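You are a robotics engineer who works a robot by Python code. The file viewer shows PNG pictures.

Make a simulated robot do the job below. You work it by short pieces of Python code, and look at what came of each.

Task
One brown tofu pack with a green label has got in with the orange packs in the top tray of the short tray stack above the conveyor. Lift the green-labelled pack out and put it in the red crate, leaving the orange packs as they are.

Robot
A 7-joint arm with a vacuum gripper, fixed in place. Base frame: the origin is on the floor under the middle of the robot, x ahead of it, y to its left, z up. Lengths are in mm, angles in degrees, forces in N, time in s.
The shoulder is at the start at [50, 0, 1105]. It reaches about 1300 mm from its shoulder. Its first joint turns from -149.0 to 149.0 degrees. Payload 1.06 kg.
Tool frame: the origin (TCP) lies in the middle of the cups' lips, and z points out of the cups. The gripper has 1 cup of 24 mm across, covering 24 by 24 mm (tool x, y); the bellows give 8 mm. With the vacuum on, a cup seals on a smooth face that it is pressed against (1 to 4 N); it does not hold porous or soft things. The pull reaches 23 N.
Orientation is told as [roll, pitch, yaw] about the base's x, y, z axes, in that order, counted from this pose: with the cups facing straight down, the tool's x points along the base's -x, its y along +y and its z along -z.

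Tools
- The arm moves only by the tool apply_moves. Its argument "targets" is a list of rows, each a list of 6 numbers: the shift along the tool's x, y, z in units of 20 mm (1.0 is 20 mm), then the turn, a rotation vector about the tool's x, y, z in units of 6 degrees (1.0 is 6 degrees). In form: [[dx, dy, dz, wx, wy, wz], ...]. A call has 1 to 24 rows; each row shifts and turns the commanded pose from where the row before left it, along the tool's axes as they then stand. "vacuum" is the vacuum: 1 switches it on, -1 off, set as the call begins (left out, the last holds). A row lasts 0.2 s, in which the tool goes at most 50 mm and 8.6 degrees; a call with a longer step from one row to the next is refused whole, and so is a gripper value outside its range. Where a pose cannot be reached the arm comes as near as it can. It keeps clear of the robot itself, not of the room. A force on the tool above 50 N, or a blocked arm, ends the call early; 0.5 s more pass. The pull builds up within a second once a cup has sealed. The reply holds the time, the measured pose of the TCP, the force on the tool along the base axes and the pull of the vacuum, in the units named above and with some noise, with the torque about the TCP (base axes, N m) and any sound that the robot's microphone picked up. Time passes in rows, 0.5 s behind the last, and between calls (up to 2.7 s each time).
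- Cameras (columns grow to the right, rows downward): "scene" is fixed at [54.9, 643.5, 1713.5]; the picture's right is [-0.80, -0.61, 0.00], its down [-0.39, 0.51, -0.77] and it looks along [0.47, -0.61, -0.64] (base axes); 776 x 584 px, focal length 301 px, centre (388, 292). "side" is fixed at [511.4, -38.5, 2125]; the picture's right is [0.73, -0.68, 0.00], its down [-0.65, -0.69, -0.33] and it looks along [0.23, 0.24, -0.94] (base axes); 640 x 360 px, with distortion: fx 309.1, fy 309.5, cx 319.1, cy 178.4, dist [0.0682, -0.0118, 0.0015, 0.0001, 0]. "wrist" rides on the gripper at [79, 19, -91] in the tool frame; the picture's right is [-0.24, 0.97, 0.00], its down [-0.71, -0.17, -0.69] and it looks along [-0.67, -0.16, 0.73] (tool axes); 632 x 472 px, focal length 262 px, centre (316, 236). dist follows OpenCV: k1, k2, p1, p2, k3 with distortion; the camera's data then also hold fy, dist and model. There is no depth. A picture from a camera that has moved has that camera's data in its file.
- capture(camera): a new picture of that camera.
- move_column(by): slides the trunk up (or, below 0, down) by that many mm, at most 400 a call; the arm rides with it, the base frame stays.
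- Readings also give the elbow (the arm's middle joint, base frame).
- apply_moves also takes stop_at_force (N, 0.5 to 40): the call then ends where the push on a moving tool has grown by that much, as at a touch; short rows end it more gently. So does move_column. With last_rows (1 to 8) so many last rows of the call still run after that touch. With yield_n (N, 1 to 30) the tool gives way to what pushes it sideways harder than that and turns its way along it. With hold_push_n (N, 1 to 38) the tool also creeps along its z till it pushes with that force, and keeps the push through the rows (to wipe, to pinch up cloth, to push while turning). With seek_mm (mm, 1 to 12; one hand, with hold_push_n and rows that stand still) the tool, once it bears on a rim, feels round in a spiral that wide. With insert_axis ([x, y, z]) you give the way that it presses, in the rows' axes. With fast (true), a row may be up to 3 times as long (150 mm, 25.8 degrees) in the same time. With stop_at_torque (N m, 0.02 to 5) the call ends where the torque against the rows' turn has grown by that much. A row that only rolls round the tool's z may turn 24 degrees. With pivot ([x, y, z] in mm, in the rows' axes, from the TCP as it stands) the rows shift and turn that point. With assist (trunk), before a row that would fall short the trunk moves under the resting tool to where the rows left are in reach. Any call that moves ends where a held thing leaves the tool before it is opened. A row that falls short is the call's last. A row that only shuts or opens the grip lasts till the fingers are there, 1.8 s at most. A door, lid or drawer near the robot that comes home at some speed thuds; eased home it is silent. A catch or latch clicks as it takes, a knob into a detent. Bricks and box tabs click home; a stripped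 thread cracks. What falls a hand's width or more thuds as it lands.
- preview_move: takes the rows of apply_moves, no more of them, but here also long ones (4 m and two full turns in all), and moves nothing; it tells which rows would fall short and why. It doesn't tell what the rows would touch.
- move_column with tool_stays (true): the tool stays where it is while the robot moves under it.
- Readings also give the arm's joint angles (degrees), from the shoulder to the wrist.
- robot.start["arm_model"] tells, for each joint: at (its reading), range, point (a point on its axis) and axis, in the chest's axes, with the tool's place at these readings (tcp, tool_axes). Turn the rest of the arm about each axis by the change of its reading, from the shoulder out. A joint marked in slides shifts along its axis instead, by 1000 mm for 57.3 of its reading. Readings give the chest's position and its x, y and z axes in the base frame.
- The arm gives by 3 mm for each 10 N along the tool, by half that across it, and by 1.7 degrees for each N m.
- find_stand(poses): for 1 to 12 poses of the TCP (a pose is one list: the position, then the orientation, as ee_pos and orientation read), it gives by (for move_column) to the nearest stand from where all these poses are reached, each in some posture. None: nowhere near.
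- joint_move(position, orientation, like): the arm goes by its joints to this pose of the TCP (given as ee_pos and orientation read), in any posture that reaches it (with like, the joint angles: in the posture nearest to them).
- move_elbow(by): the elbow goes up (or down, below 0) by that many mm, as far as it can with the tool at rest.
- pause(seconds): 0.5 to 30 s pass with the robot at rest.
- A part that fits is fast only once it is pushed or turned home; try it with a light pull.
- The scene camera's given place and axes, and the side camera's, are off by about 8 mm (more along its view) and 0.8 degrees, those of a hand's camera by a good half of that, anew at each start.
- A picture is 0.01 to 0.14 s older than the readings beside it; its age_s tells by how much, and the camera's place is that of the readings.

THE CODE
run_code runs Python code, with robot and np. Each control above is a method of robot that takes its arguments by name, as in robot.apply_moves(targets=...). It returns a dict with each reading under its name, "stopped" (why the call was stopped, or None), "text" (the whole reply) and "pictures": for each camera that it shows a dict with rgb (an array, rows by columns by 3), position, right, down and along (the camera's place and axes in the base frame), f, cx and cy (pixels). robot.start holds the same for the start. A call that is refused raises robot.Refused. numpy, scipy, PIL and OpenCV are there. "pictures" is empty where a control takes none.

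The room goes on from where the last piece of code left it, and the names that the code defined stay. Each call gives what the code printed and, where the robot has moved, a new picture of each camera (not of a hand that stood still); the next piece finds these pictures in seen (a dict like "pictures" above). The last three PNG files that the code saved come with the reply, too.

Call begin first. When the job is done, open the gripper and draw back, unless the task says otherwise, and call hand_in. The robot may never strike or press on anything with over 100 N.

Request:
begin()

```text
The code runs in /workdir/runs/start0.
clock: 0.0
ee_pos: [663.6, 666.2, 1238.7]
orientation: [0.0, 0.0, -0.1]
wrist_force: [0.7, -0.4, 0.7]
ft_torque: [-0.04, 0.0, 0.02]
pull: 0.1
joint angles: [-47.4, 109.9, 13.8, 13.8, 0.0, -109.9, 47.4]
elbow: [600.7, 596.9, 1399.3]
trunk travel left (down, up): [-600.0, 110.0]
chest position: [1.6, -0.3, 1104.4]
chest axes: [[1.0, 0.0, 0.0], [0.0, 1.0, -0.0002], [0.0, 0.0002, 1.0]]
at 0 s; pictures: scene, wrist, side
```

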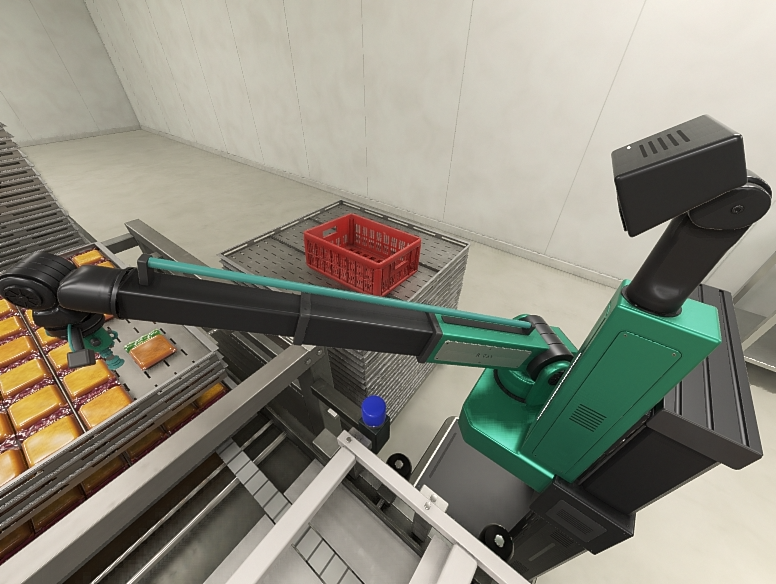

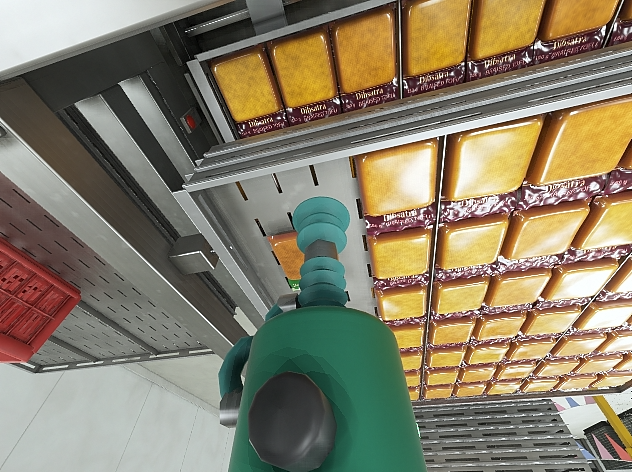

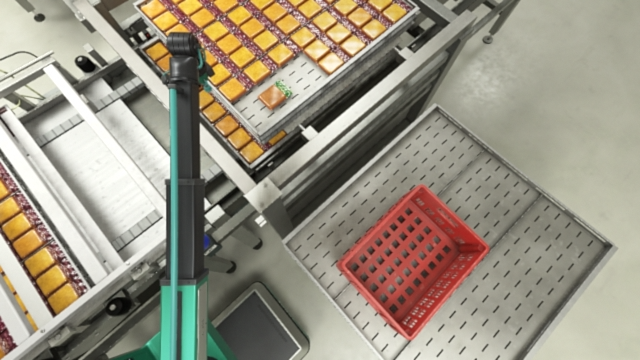

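```python
from PIL import Image
import cv2
print(robot.start.keys())
for k,v in robot.start.items():
    if k!='pictures': print(k,v)
for c,p in robot.start['pictures'].items():
    print(c,{k:v for k,v in p.items() if k!='rgb'})
P=robot.start['pictures']
def crop(p,box,s,name):
    im=Image.fromarray(p['rgb']).crop(box); im=im.resize((im.width*s,im.height*s),Image.BICUBIC); im.save(name)
crop(P['scene'],(40,270,260,430),5,'a.png')
crop(P['side'],(200,30,360,170),6,'b.png')
crop(P['wrist'],(180,130,420,350),4,'c.png')
```

```text
dict_keys(['stopped', 'text', 'clock', 'ee_pos', 'orientation', 'wrist_force', 'ft_torque', 'pull', 'joint angles', 'elbow', 'trunk travel left (down, up)', 'chest position', 'chest axes', 'pictures', 'arm_model'])
stopped None
text clock: 0.0
ee_pos: [663.6, 666.2, 1238.7]
orientation: [0.0, 0.0, -0.1]
wrist_force: [0.7, -0.4, 0.7]
ft_torque: [-0.04, 0.0, 0.02]
pull: 0.1
joint angles: [-47.4, 109.9, 13.8, 13.8, 0.0, -109.9, 47.4]
elbow: [600.7, 596.9, 1399.3]
trunk travel left (down, up): [-600.0, 110.0]
chest position: [1.6, -0.3, 1104.4]
chest axes: [[1.0, 0.0, 0.0], [0.0, 1.0, -0.0002], [0.0, 0.0002, 1.0]]
clock 0.0
ee_pos [663.6, 666.2, 1238.7]
orientation [0.0, 0.0, -0.1]
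wrist_force [0.7, -0.4, 0.7]
ft_torque [-0.04, 0.0, 0.02]
pull 0.1
joint angles [-47.4, 109.9, 13.8, 13.8, 0.0, -109.9, 47.4]
elbow [600.7, 596.9, 1399.3]
trunk travel left (down, up) [-600.0, 110.0]
chest position [1.6, -0.3, 1104.4]
chest axes [[1.0, 0.0, 0.0], [0.0, 1.0, -0.0002], [0.0, 0.0002, 1.0]]
arm_model {'at': [-47.4, 109.93, 13.82, 13.82, 0.0, -109.93, 47.4], 'range': [[-147.0, 147.0], [38.0, 138.0], [0.0, 18.0], [0.0, 18.0], [-164.0, 164.0], [-115.0, 115.0], [-172.0, 172.0]], 'point': [[50.0, -0.2, -129.9], [50.0, -0.2, 0.1], [432.5, 415.8, 205.1], [598.7, 596.5, 294.1], [598.7, 596.5, 294.1], [662.3, 665.7, 328.2], [662.3, 665.7, 263.2]], 'axis': [[0.0, 0.0002, -1.0], [0.7361, -0.6769, -0.0001], [0.6363, 0.692, 0.341], [0.6363, 0.692, 0.341], [0.6363, 0.692, 0.341], [0.7361, -0.6769, -0.0001], [0.0, 0.0001, -1.0]], 'slides': [False, False, True, True, False, False, False], 'tcp': [662.3, 665.7, 135.2], 'tool_axes': [[-1.0, 0.0, 0.0], [0.0, 1.0, 0.0001], [0.0, 0.0001, -1.0]]}
scene {'position': array([  54.9,  643.5, 1713.5]), 'right': array([-0.7953, -0.6062,  0.    ]), 'down': array([-0.3864,  0.5069, -0.7705]), 'along': array([ 0.4671, -0.6128, -0.6374]), 'f': 301.1, 'cx': 388.0, 'cy': 292.0, 'age_s': 0.076}
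wrist {'position': array([ 583.9,  684.5, 1330.9]), 'right': array([2.370e-01, 9.715e-01, 9.000e-04]), 'down': array([ 0.7075, -0.1732,  0.6852]), 'along': array([ 0.6658, -0.1616, -0.7284]), 'f': 262.4, 'cx': 316.0, 'cy': 236.0, 'age_s': 0.038}
side {'position': array([ 511.4,  -38.5, 2125. ]), 'right': array([ 0.7298, -0.6836,  0.    ]), 'down': array([-0.6453, -0.6889, -0.3301]), 'along': array([ 0.2257,  0.2409, -0.944 ]), 'f': 309.1, 'cx': 319.1, 'cy': 178.4, 'fy': 309.5, 'dist': array([ 0.0682, -0.0118,  0.0015,  0.0001,  0.    ]), 'model': 'radial', 'age_s': 0.048}
at 0 s; pictures: a.png, b.png, c.png
```

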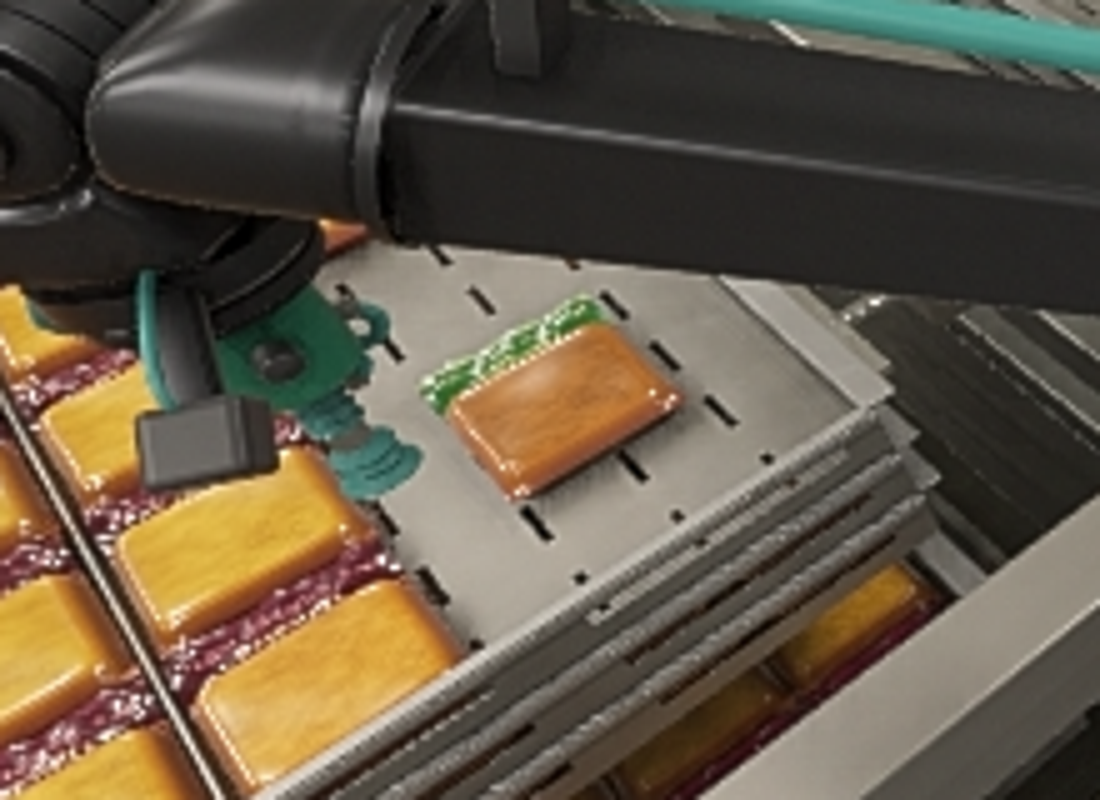

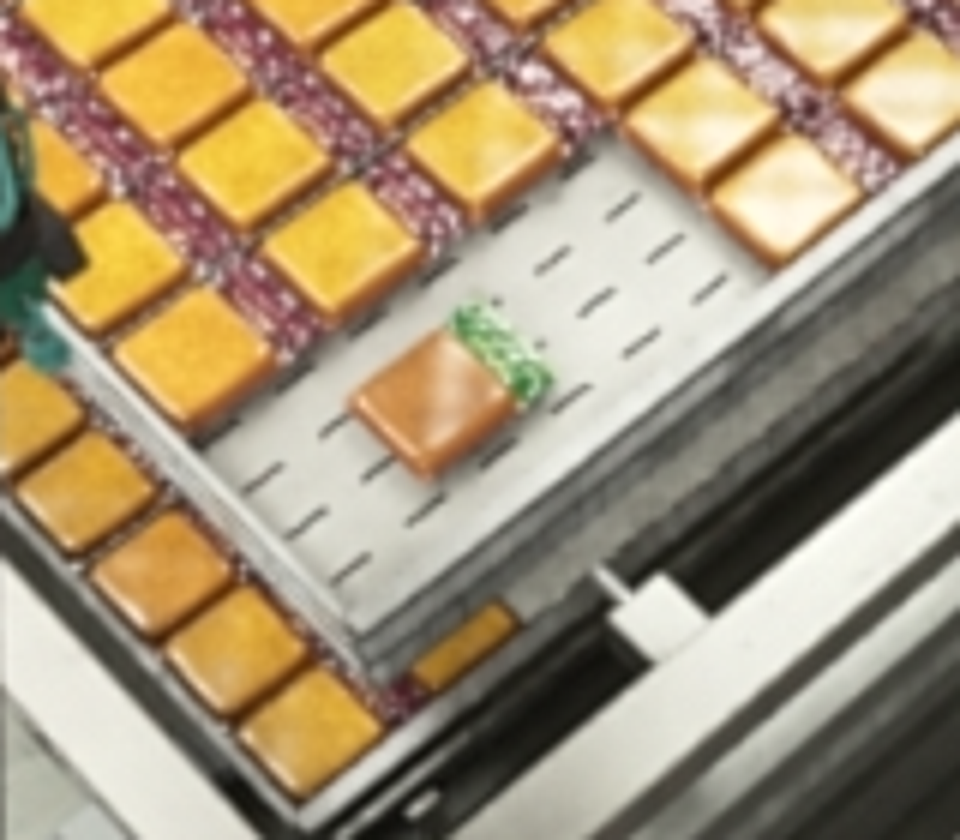

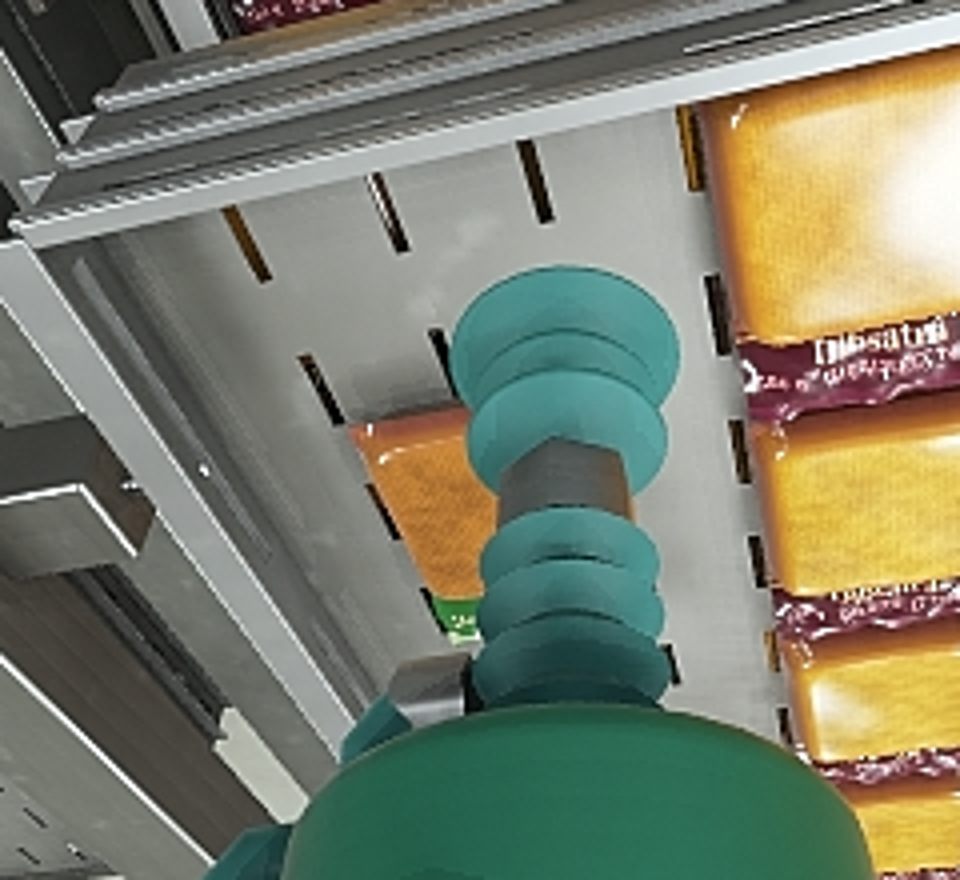

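```python
def ray(p,u,v):
    if 'dist' in p:
        K=np.array([[p['f'],0,p['cx']],[0,p['fy'],p['cy']],[0,0,1]])
        x,y=cv2.undistortPoints(np.array([[[u,v]]],float),K,np.array(p['dist']))[0,0]
    else:
        x,y=(u-p['cx'])/p['f'],(v-p['cy'])/p['f']
    d=np.array(p['along'])+x*np.array(p['right'])+y*np.array(p['down'])
    return np.array(p['position'],float),d/np.linalg.norm(d)
def tri(*obs):
    A=np.zeros((3,3));b=np.zeros(3);R=[]
    for p,u,v in obs:
        o,d=ray(p,u,v);M=np.eye(3)-np.outer(d,d);A+=M;b+=M@o;R.append((o,M))
    x=np.linalg.solve(A,b)
    return x.round(1),[round(float(np.linalg.norm(M@(x-o))),1) for o,M in R]
def onz(p,u,v,z):
    o,d=ray(p,u,v);return (o+d*(z-o[2])/d[2]).round(1)
def proj(p,X):
    q=np.array(X,float)-p['position'];x,y,z=q@p['right'],q@p['down'],q@p['along']
    x/=z;y/=z
    if 'dist' in p:
        k1,k2,p1,p2,k3=p['dist'];r2=x*x+y*y;s=1+k1*r2+k2*r2*r2
        x,y=x*s+2*p1*x*y+p2*(r2+2*x*x),y*s+p1*(r2+2*y*y)+2*p2*x*y
    return np.array([p['cx']+p['f']*x,p['cy']+p.get('fy',p['f'])*y]).round(1)
S,D,W=P['scene'],P['side'],P['wrist']
print('pack',tri((S,152.6,351),(D,272.5,96.3)))
print('corner',tri((S,40+680/5,270+398/5),(D,200+425/6,30+470/6),(W,180+355/4,130+428/4)))
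print('corner',tri((S,40+510/5,270+490/5),(D,200+350/6,30+402/6)))
print('tray corner',tri((S,40+890/5,270+395/5),(D,200+358/6,30+635/6),(W,180+12/4,130+232/4)))
print('tcp',proj(S,robot.start['ee_pos']),proj(D,robot.start['ee_pos']),proj(W,robot.start['ee_pos']))
crop(S,(280,190,450,320),6,'a.png')
crop(D,(320,170,510,350),5,'b.png')
```

```text
pack (array([ 864.9,  608.3, 1078.4]), [5.1, 5.1])
corner (array([ 817.4,  567.4, 1076.7]), [8.2, 4.6, 11.6])
corner (array([ 823.5,  646.1, 1078.9]), [7.8, 7.8])
tray corner (array([ 711.6,  503.7, 1089.9]), [10.1, 4.5, 9.5])
tcp [126.4 366.7] [207.6  90.8] [318.2 228.3]
at 0 s; pictures: a.png, b.png
```

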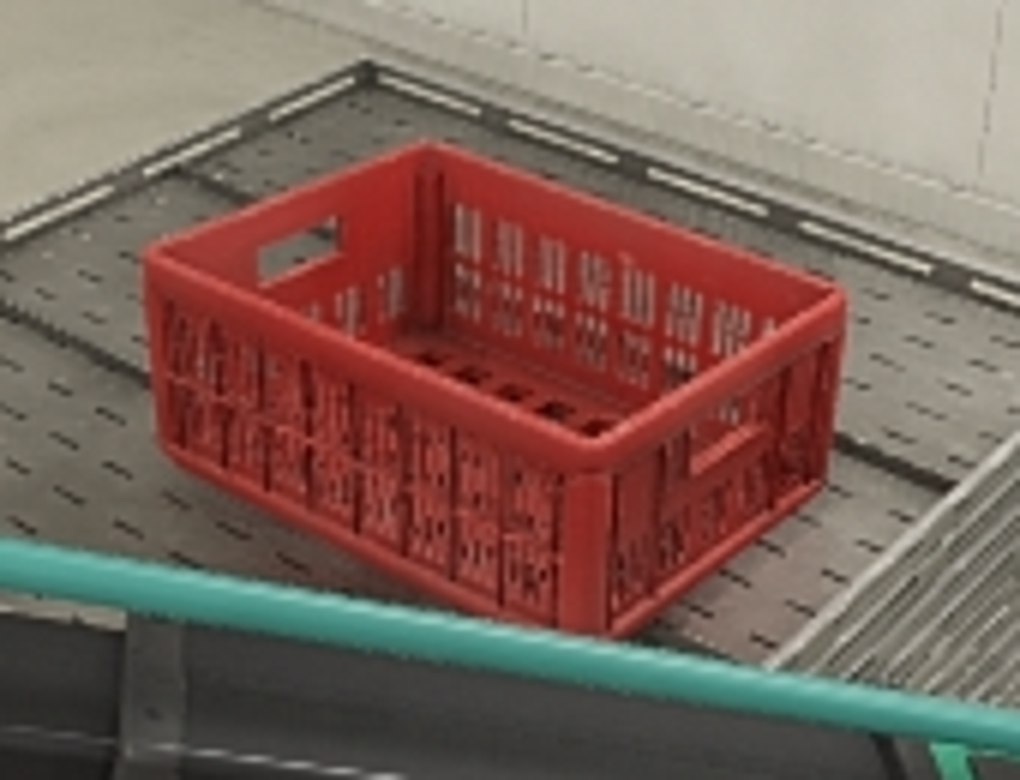

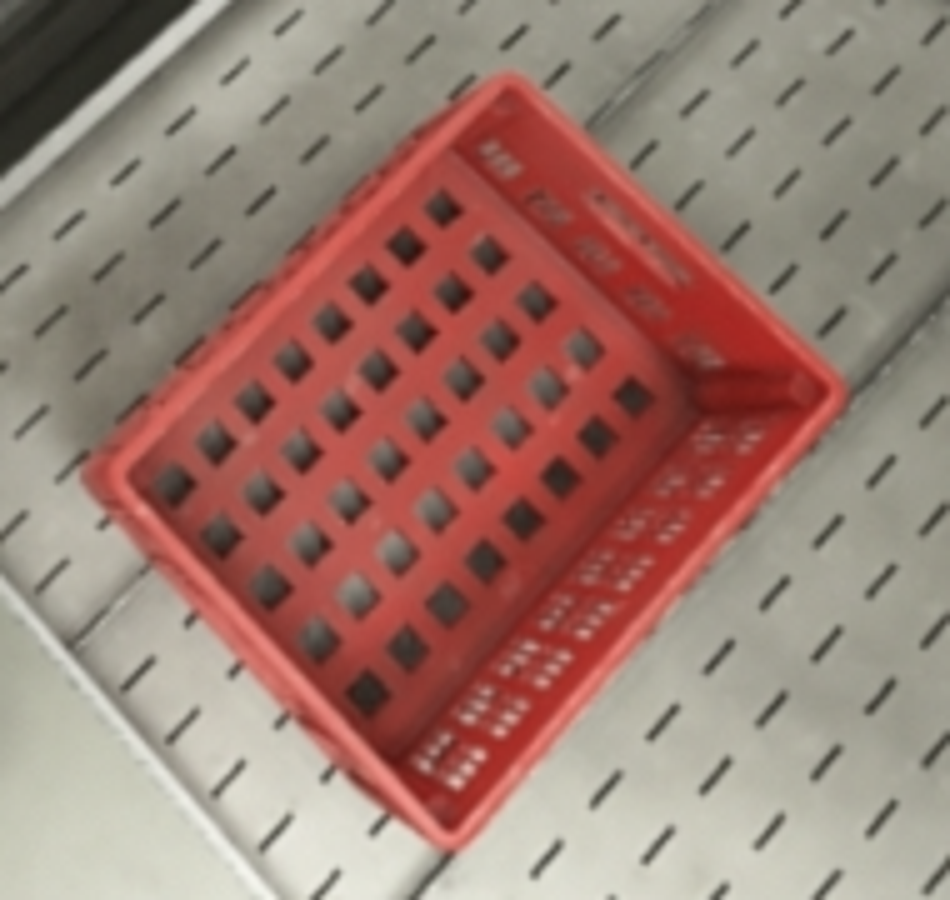

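```python
sc=lambda x,y:(S,280+x/6,190+y/6); sd=lambda x,y:(D,320+x/5,170+y/5)
cs=[]
for a,b in [((150,255),(505,78)),((430,145),(840,392)),((840,292),(455,842)),((592,445),(115,478))]:
    r=tri(sc(*a),sd(*b));print(r);cs.append(r[0])
print(np.mean(cs,0))
print('bottom',tri(sc(590,640),sd(85,478)))
print('bottom inner', tri(sc(430,335),sd(690,400)))
print('tray corner',tri(sc(367,65),(D,615,247)))
print(robot.find_stand(poses=[[865,608,1078,0,0,0],[865,608,1250,0,0,0]]))
```

```text
(array([ 993.8,  -33.9, 1112.7]), [4.7, 4.7])
(array([ 999. , -318.2, 1086.2]), [4.8, 4.8])
(array([ 619.3, -322.9, 1083.7]), [3.4, 3.4])
(array([ 613.4,  -40.6, 1110.7]), [3.6, 3.6])
[ 806.375 -178.9   1098.325]
bottom (array([610.1, -27.5, 970.4]), [2.0, 2.0])
bottom inner (array([ 987.2, -290. ,  930.6]), [6.2, 6.2])
tray corner (array([1404.6, -650.1,  937.2]), [9.1, 9.1])
{'stopped': None, 'text': 'by: None', 'by': None, 'pictures': {}}
at 0 s; pictures: scene, wrist, side
```

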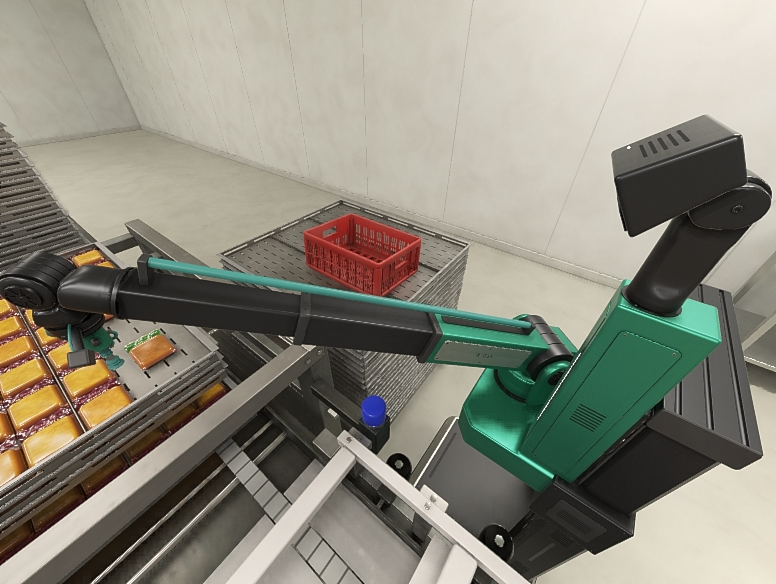

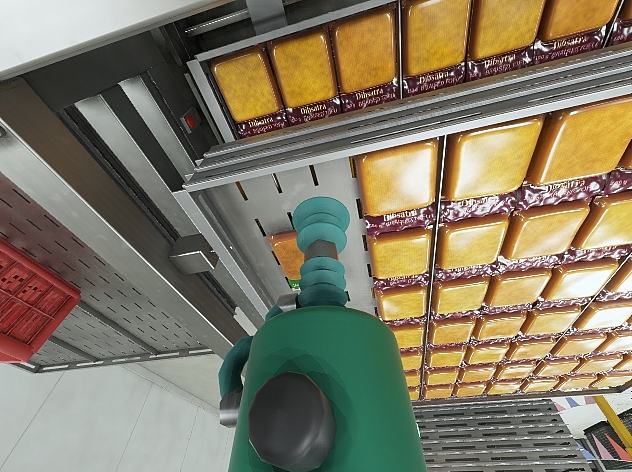

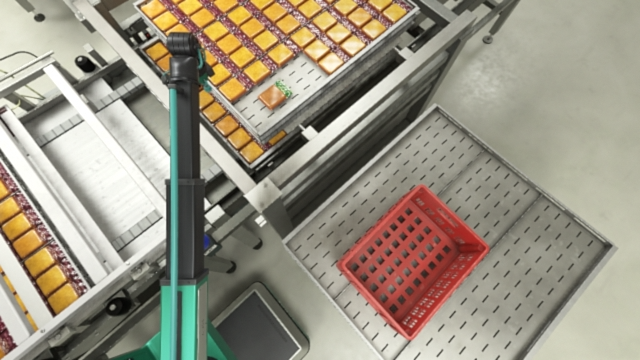

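```python
from scipy.spatial.transform import Rotation as Rot
R0=np.diag([-1.,1,-1])
def Rof(o): return Rot.from_euler('xyz',o,degrees=True).as_matrix()@R0
state=dict(robot.start)
def row(p0,o0,p1,o1):
    Ra,Rb=Rof(o0),Rof(o1)
    return list(Ra.T@(np.array(p1,float)-p0)/20)+list(Rot.from_matrix(Ra.T@Rb).as_rotvec(degrees=True)/6)
for p in [[865,608,1238],[865,608,1150],[865,608,1078],[806,-179,1238],[806,-179,980]]:
    print(p,robot.preview_move(targets=[row(state['ee_pos'],state['orientation'],p,[0,0,0])])['text'])
    print(robot.find_stand(poses=[p+[0,0,0]])['text'])
```

```text
[865, 608, 1238] every row is in reach
by: 100.0
[865, 608, 1150] every row is in reach
by: 100.0
[865, 608, 1078] every row is in reach
by: 100.0
[806, -179, 1238] would fall short: row 1 (row 1: the arm would meet the robot's body; short by 397.0 mm and 0.0 degrees; the last pose is in reach with the trunk moved by 50.0 mm; with assist the robot looks for a place from which the rows are in reach)
by: 100.0
[806, -179, 980] every row is in reach
by: 0.0
at 0 s; pictures: scene, wrist, side
```

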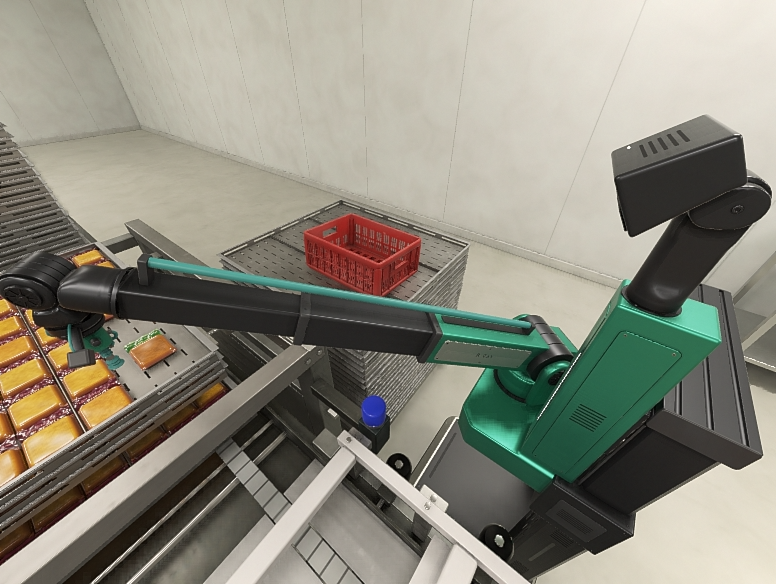

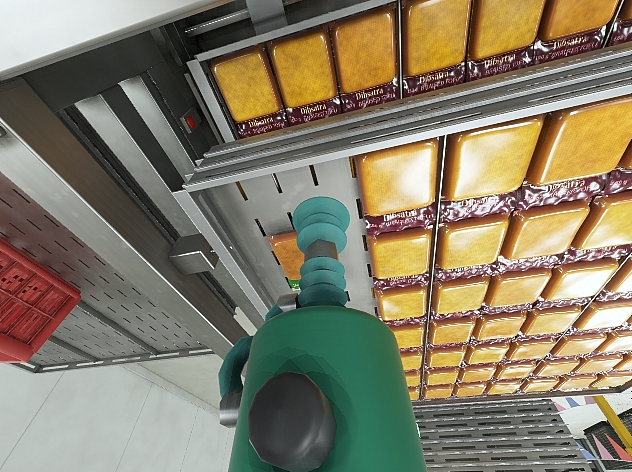

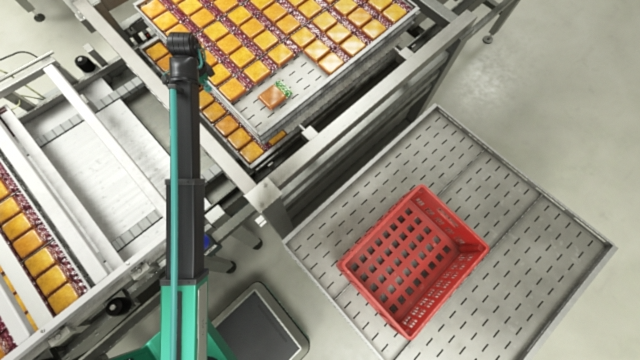

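```python
def upd(r):
    state.update({k:v for k,v in r.items() if k!='pictures'}); return r
def show(r): print({k:r.get(k) for k in ['stopped','clock','ee_pos','orientation','wrist_force','ft_torque','pull','joint angles','chest position']}); 
def rows_to(p1,o1,step=25,rstep=4):
    p0=np.array(state['ee_pos'],float);Ra=Rof(state['orientation']);Rb=Rof(o1)
    d=np.array(p1,float)-p0; rv=Rot.from_matrix(Ra.T@Rb).as_rotvec(degrees=True)
    n=max(1,int(np.ceil(np.linalg.norm(d)/step)),int(np.ceil(np.linalg.norm(rv)/rstep)))
    out=[];R=Ra
    for i in range(n):
        out.append([float(x) for x in list(R.T@d/n/20)+list(rv/n/6)])
        R=R@Rot.from_rotvec(rv/n,degrees=True).as_matrix()
    return out
def goto(p1,o1,step=25,rstep=4,**kw):
    rows=rows_to(p1,o1,step,rstep)
    for i in range(0,len(rows),24):
        pv=robot.preview_move(targets=rows[i:i+24])['text']
        if 'every row is in reach' not in pv: print('PREVIEW',pv); return None
        r=upd(robot.apply_moves(targets=rows[i:i+24],**kw))
        if r['stopped']: break
    show(r); return r
r=upd(robot.move_column(by=100)); print(r['text'])
r=goto([865,660,1230],[0,0,0])
V1=r['pictures']
```

```text
clock: 1.8
ee_pos: [662.3, 666.0, 1339.0]
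orientation: [0.0, 0.0, -0.1]
wrist_force: [-0.4, -0.7, 0.1]
ft_torque: [0.02, 0.0, -0.03]
pull: 0.2
joint angles: [-47.4, 109.8, 13.8, 13.8, 0.0, -109.8, 47.4]
elbow: [596.0, 598.1, 1496.9]
trunk travel left (down, up): [-700.0, 10.0]
chest position: [-0.2, 1.9, 1207.3]
chest axes: [[1.0, 0.0, 0.0], [0.0, 1.0, -0.0003], [0.0, 0.0003, 1.0]]
{'stopped': None, 'clock': 4.2, 'ee_pos': [865.0, 662.4, 1231.9], 'orientation': [0.0, 0.0, -0.1], 'wrist_force': [0.5, -0.2, 0.4], 'ft_torque': [-0.03, -0.01, 0.0], 'pull': 0.1, 'joint angles': [-39.1, 101.7, 17.0, 17.0, 0.0, -101.7, 39.0], 'chest position': [-0.4, 1.8, 1207.2]}
at 4 s; pictures: scene, wrist, side
```

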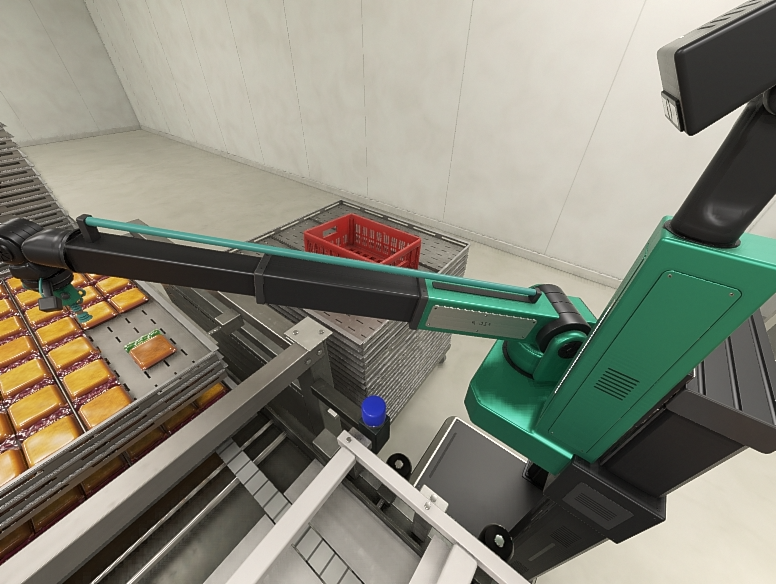

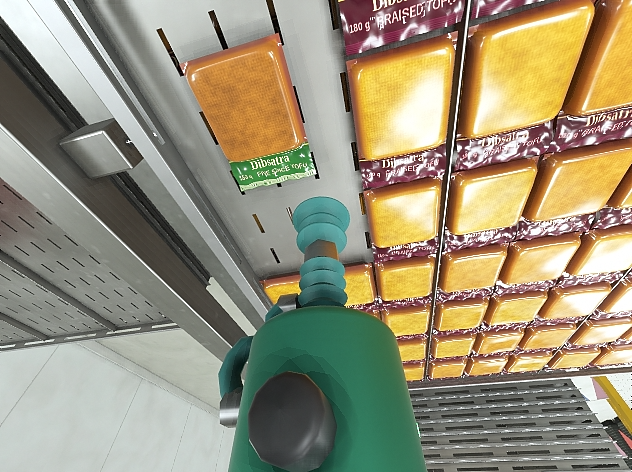

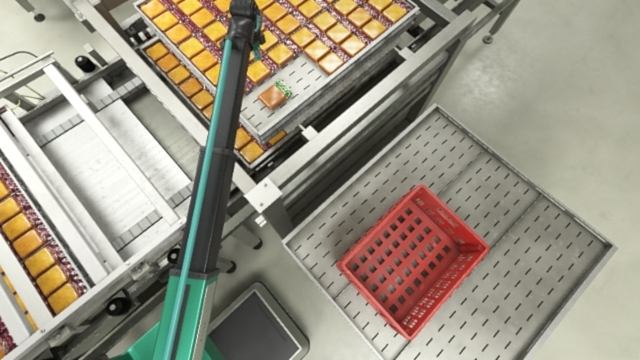

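```python
r=goto([865,606,1170],[0,0,0])
V2=r['pictures']
crop(V1['wrist'],(150,10,350,210),5,'a.png')
crop(V2['wrist'],(200,30,450,280),4,'b.png')
```

```text
{'stopped': None, 'clock': 5.5, 'ee_pos': [864.5, 605.8, 1167.7], 'orientation': [0.0, 0.0, -0.1], 'wrist_force': [0.0, -0.2, 0.1], 'ft_torque': [-0.02, -0.03, 0.0], 'pull': 0.1, 'joint angles': [-36.5, 98.6, 15.7, 15.7, 0.0, -98.6, 36.5], 'chest position': [-0.2, 1.8, 1207.2]}
Traceback (most recent call last):
  File "code6", line 4, in <module>
    crop(V1['wrist'],(150,10,350,210),5,'a.png')
         ~~^^^^^^^^^
KeyError: 'wrist'
at 5 s; pictures: scene, wrist, side
```

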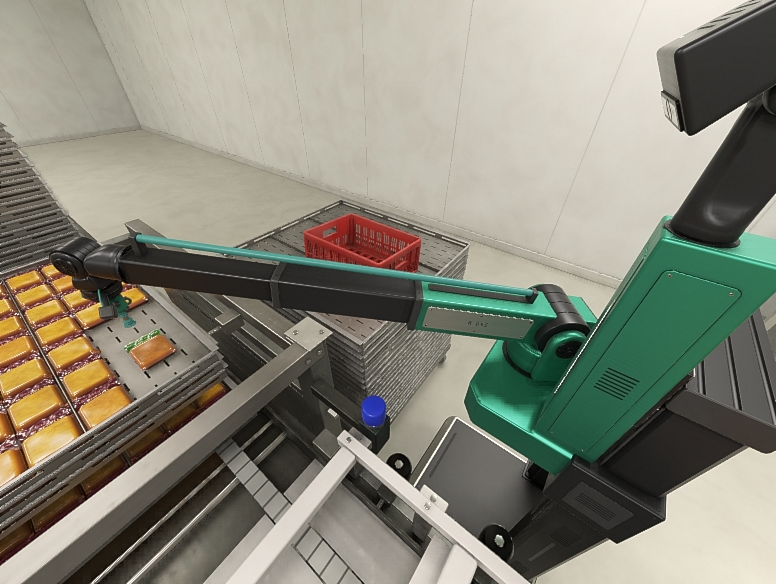

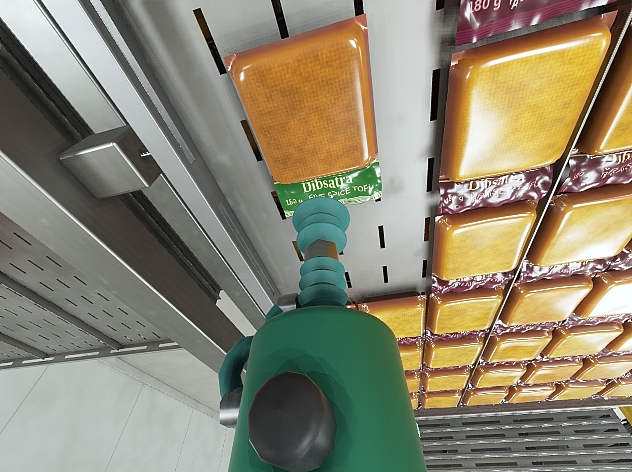

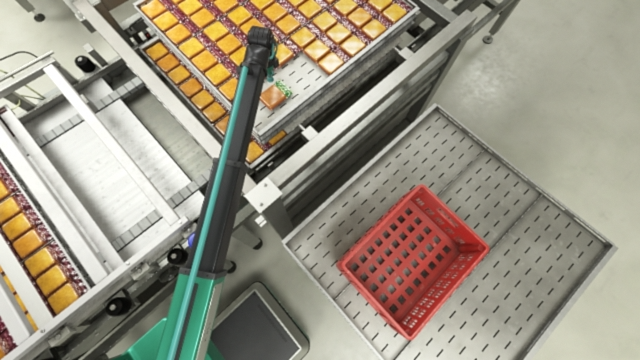

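```python
V2=dict(seen); W2=V2['wrist']
print({k:v for k,v in W2.items() if k!='rgb'})
W1={k:v for k,v in W2.items() if k!='rgb'}; W1['position']=W2['position']+np.array([865.0,662.4,1231.9])-np.array([864.5,605.8,1167.7])
for a,b in [((180,63),(222,57)),((279,33),(366,13)),((315,175),(381,197)),((230,164),(275,184))]:
    print(tri((W1,*a),(W2,*b)))
for z in (1070,1078,1085):
    c=[onz(W2,*q,z) for q in [(229,62),(363,20),(377,160),(275,182)]]
    print(z,c,np.mean(c,0))
crop(W2,(200,0,450,250),4,'b.png')
```

```text
{'position': array([ 786.1,  623.8, 1258.4]), 'right': array([2.353e-01, 9.720e-01, 9.000e-04]), 'down': array([ 0.7067, -0.1717,  0.6863]), 'along': array([ 0.6672, -0.1608, -0.7273]), 'f': 262.4, 'cx': 316.0, 'cy': 236.0, 'age_s': 0.034}
(array([ 803.1,  560.5, 1065.8]), [0.8, 0.8])
(array([ 802.9,  647.8, 1073.4]), [1.0, 1.0])
(array([ 925.3,  646.5, 1074.7]), [1.6, 1.6])
(array([ 895.6,  561.3, 1067.8]), [1.4, 1.4])
1070 [array([ 805.3,  565. , 1070. ]), array([ 804.7,  646.3, 1070. ]), array([ 891.3,  647.2, 1070. ]), array([ 891.3,  563.6, 1070. ])] [ 848.15   605.525 1070.   ]
1078 [array([ 804.5,  567.5, 1078. ]), array([ 803.9,  645.4, 1078. ]), array([ 886.9,  646.2, 1078. ]), array([ 886.8,  566.2, 1078. ])] [ 845.525  606.325 1078.   ]
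1085 [array([ 803.8,  569.7, 1085. ]), array([ 803.2,  644.6, 1085. ]), array([ 883. ,  645.3, 1085. ]), array([ 882.9,  568.4, 1085. ])] [ 843.225  607.    1085.   ]
at 5 s; pictures: b.png
```

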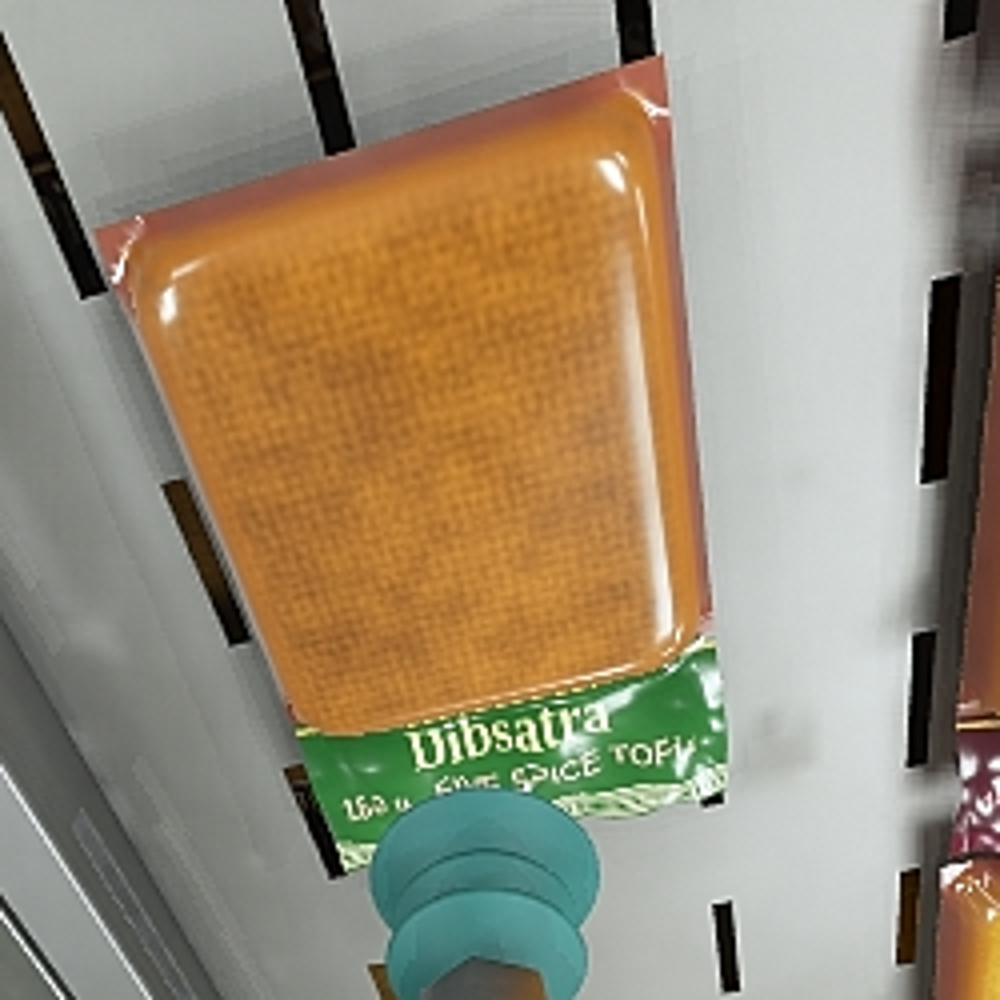

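```python
r=goto([850,606,1112],[0,0,0],step=15)
r=upd(robot.pause(seconds=0.6)); show(r)
```

```text
{'stopped': None, 'clock': 6.7, 'ee_pos': [851.5, 603.4, 1112.8], 'orientation': [0.0, 0.0, 0.5], 'wrist_force': [0.1, 0.5, 0.2], 'ft_torque': [-0.01, 0.0, 0.06], 'pull': 0.0, 'joint angles': [-37.0, 95.6, 15.1, 15.1, 0.0, -95.6, 36.5], 'chest position': [-0.1, 1.8, 1207.2]}
{'stopped': None, 'clock': 7.3, 'ee_pos': [851.9, 603.5, 1112.8], 'orientation': [0.0, 0.0, 0.5], 'wrist_force': [0.3, 0.1, 1.3], 'ft_torque': [0.01, -0.02, 0.0], 'pull': 0.0, 'joint angles': [-37.0, 95.6, 15.1, 15.1, 0.0, -95.6, 36.5], 'chest position': [-0.2, 1.8, 1207.2]}
at 7 s; pictures: scene, wrist, side
```

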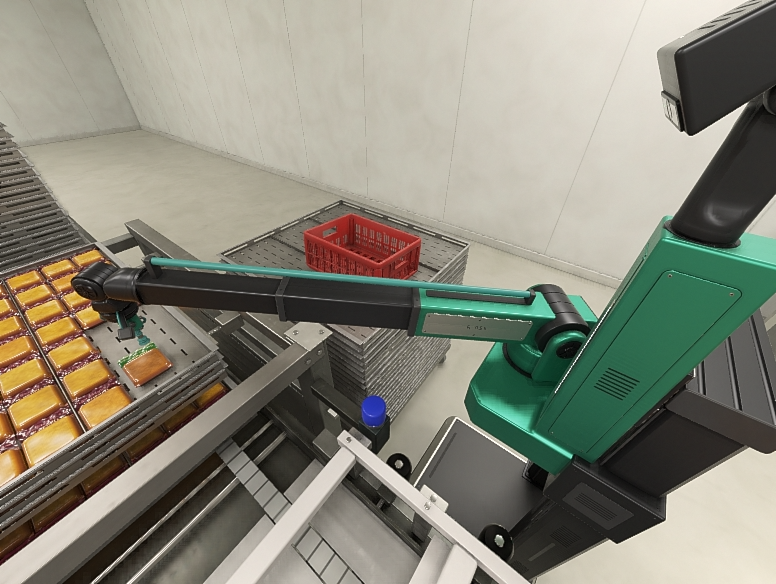

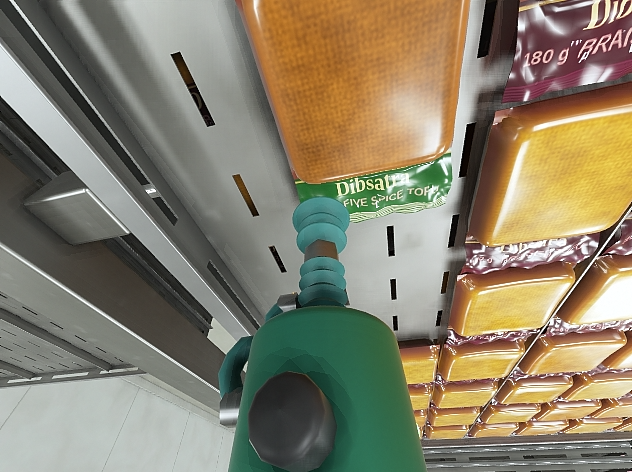

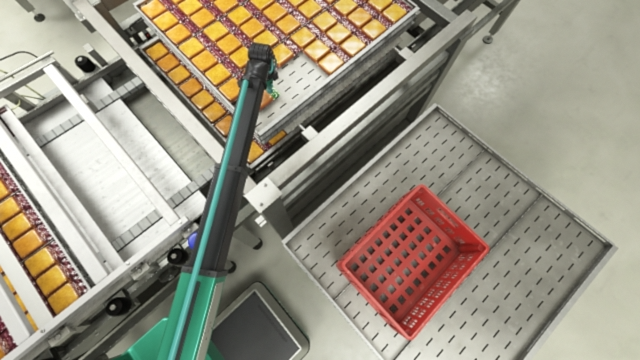

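```python
V3=dict(seen)
print(state['text'])
r=upd(robot.pause(seconds=2)); print(r['text'])
W3=robot.capture(camera='wrist')['pictures']['wrist']; S3=robot.capture(camera='scene')['pictures']['scene']
def pair(ps,box,s,name):
    ims=[Image.fromarray(p['rgb']).crop(box) for p in ps]; w,h=ims[0].size
    o=Image.new('RGB',(w*s*len(ims),h*s))
    for i,im in enumerate(ims): o.paste(im.resize((w*s,h*s),Image.BICUBIC),(i*w*s,0))
    o.save(name)
pair([V2['scene'],V3['scene'],S3],(80,290,230,430),4,'a.png')
pair([V3['wrist'],W3],(200,0,520,260),2,'b.png')
for z in (1070,1078):
    print(z,[onz(W3,*q,z) for q in [(295,181),(452,152),(446,204),(238,0),(470,0)]])
print(onz(S,152.6,351,1078),onz(S,146,366,1078))
```

```text
clock: 7.3
ee_pos: [851.9, 603.5, 1112.8]
orientation: [0.0, 0.0, 0.5]
wrist_force: [0.3, 0.1, 1.3]
mean force: [-0.17, 0.08, -0.27]
ft_torque: [0.01, -0.02, 0.0]
pull: 0.0
joint angles: [-37.0, 95.6, 15.1, 15.1, 0.0, -95.6, 36.5]
elbow: [771.9, 542.5, 1296.3]
trunk travel left (down, up): [-700.0, 10.0]
chest position: [-0.2, 1.8, 1207.2]
chest axes: [[1.0, 0.0, 0.0], [0.0, 1.0, -0.0002], [0.0, 0.0002, 1.0]]
clock: 9.3
ee_pos: [851.9, 603.5, 1112.8]
orientation: [0.0, 0.0, 0.5]
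wrist_force: [0.1, -0.4, -0.7]
mean force: [-0.1, 0.05, -0.12]
ft_torque: [-0.01, 0.0, -0.02]
pull: 0.1
joint angles: [-37.0, 95.6, 15.1, 15.1, 0.0, -95.6, 36.5]
elbow: [771.9, 542.5, 1296.3]
trunk travel left (down, up): [-700.0, 10.0]
chest position: [-0.2, 1.8, 1207.2]
chest axes: [[1.0, 0.0, 0.0], [0.0, 1.0, -0.0002], [0.0, 0.0002, 1.0]]
1070 [array([ 850.5,  590.7, 1070. ]), array([ 852.4,  677.9, 1070. ]), array([ 887.8,  678.4, 1070. ]), array([ 770. ,  591.7, 1070. ]), array([ 789.9,  677.3, 1070. ])]
1078 [array([ 845.9,  592.6, 1078. ]), array([ 847.7,  674.5, 1078. ]), array([ 881. ,  674.9, 1078. ]), array([ 770.2,  593.5, 1078. ]), array([ 788.9,  673.9, 1078. ])]
[ 871.6  611.6 1078. ] [ 832.3  642.7 1078. ]
at 9 s; pictures: scene, wrist, side, a.png, b.png
```

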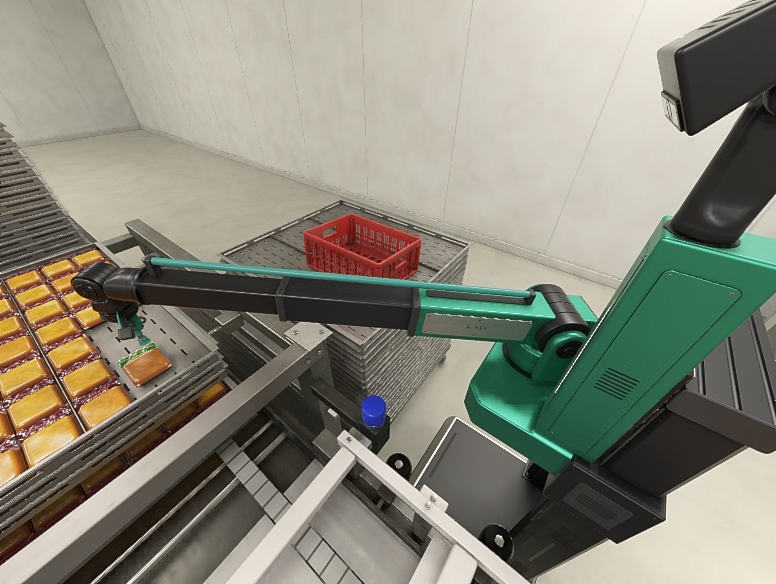

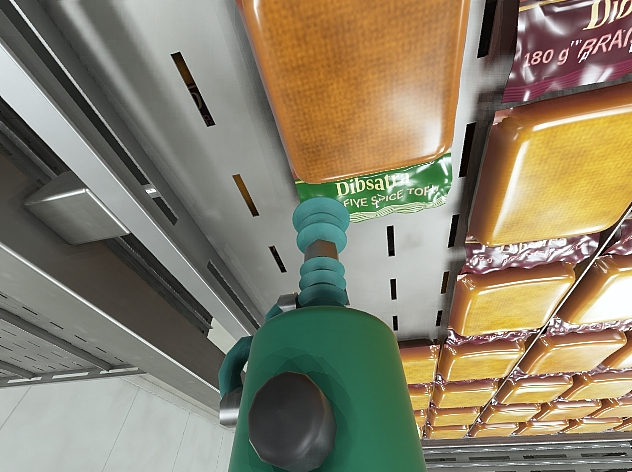

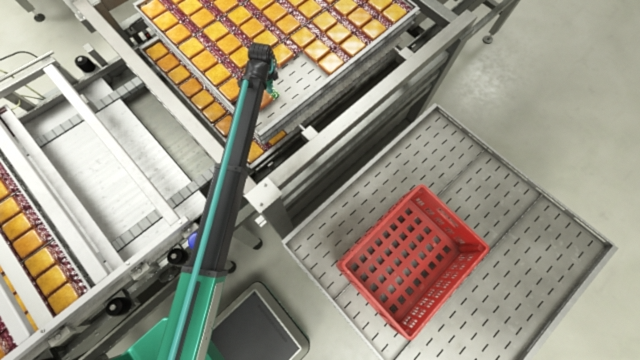

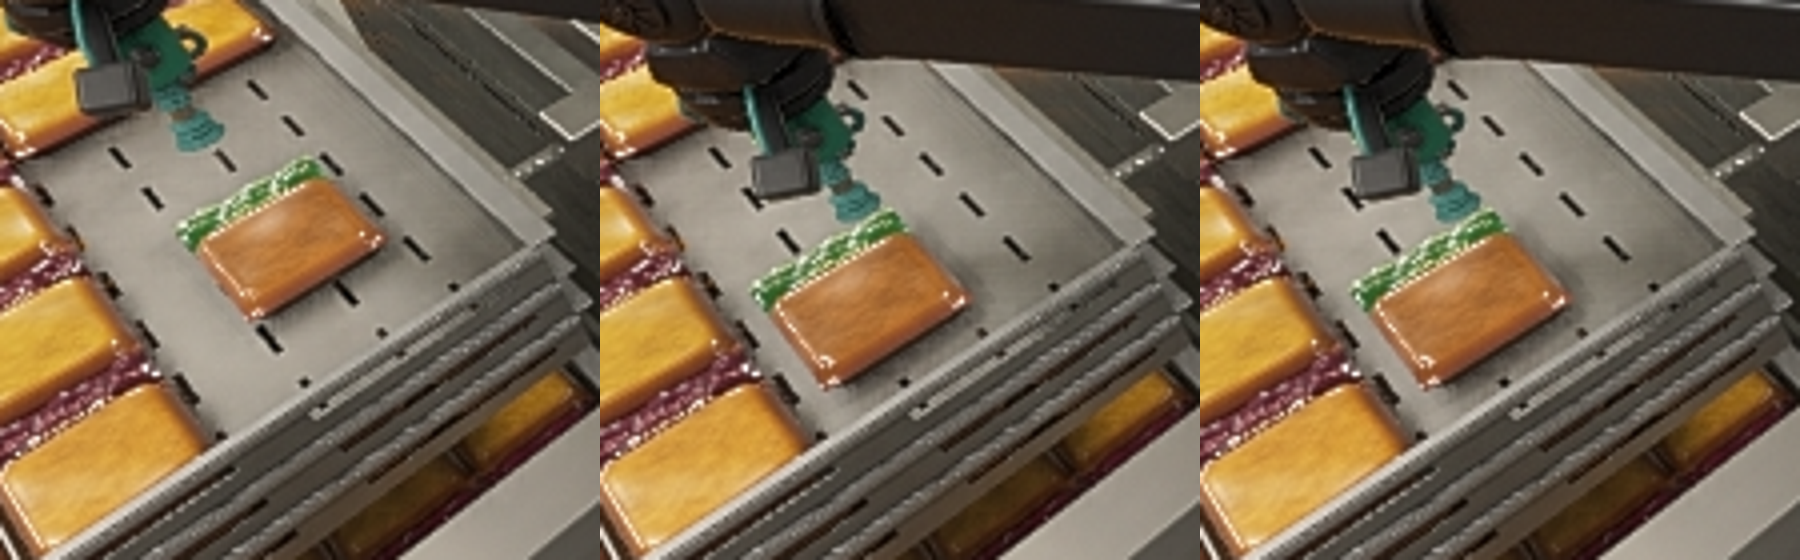

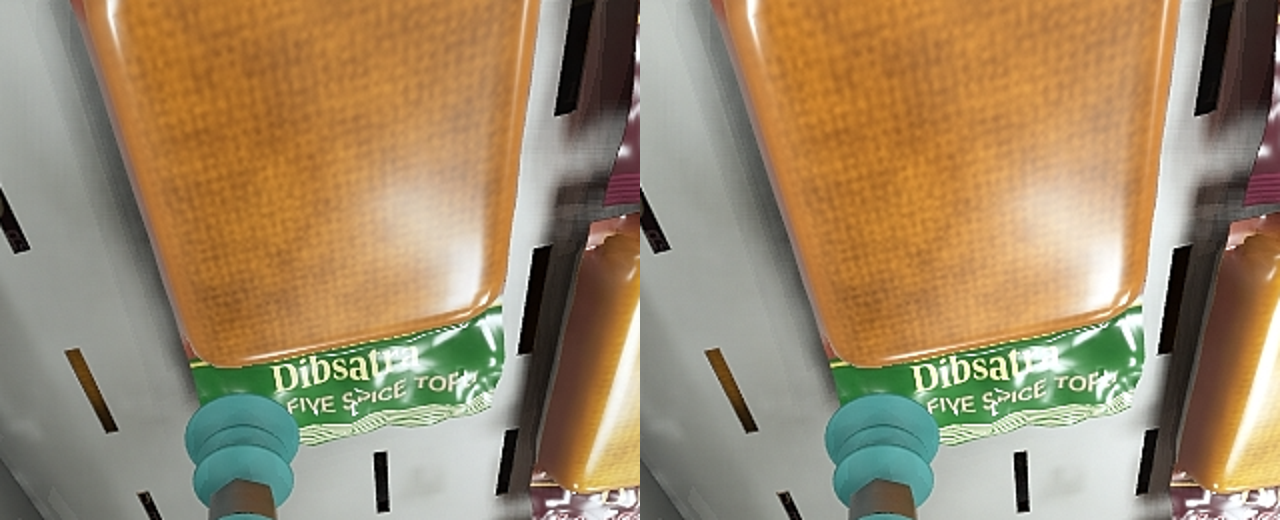

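```python
r=goto([810,635,1125],[0,0,0],step=12)
r=upd(robot.pause(seconds=0.6)); show(r)
```

```text
{'stopped': None, 'clock': 10.6, 'ee_pos': [809.7, 635.7, 1125.9], 'orientation': [-0.1, -0.1, 0.0], 'wrist_force': [-0.1, -0.3, -0.5], 'ft_torque': [0.01, -0.02, 0.02], 'pull': 0.2, 'joint angles': [-39.9, 96.4, 14.8, 14.8, -0.1, -96.4, 39.9], 'chest position': [-0.2, 1.8, 1207.2]}
{'stopped': None, 'clock': 11.2, 'ee_pos': [810.0, 635.4, 1125.8], 'orientation': [-0.1, 0.0, 0.0], 'wrist_force': [0.4, -0.3, -0.2], 'ft_torque': [0.03, -0.01, 0.01], 'pull': 0.0, 'joint angles': [-39.9, 96.4, 14.8, 14.8, 0.0, -96.4, 39.9], 'chest position': [-0.2, 1.8, 1207.2]}
at 11 s; pictures: scene, wrist, side
```

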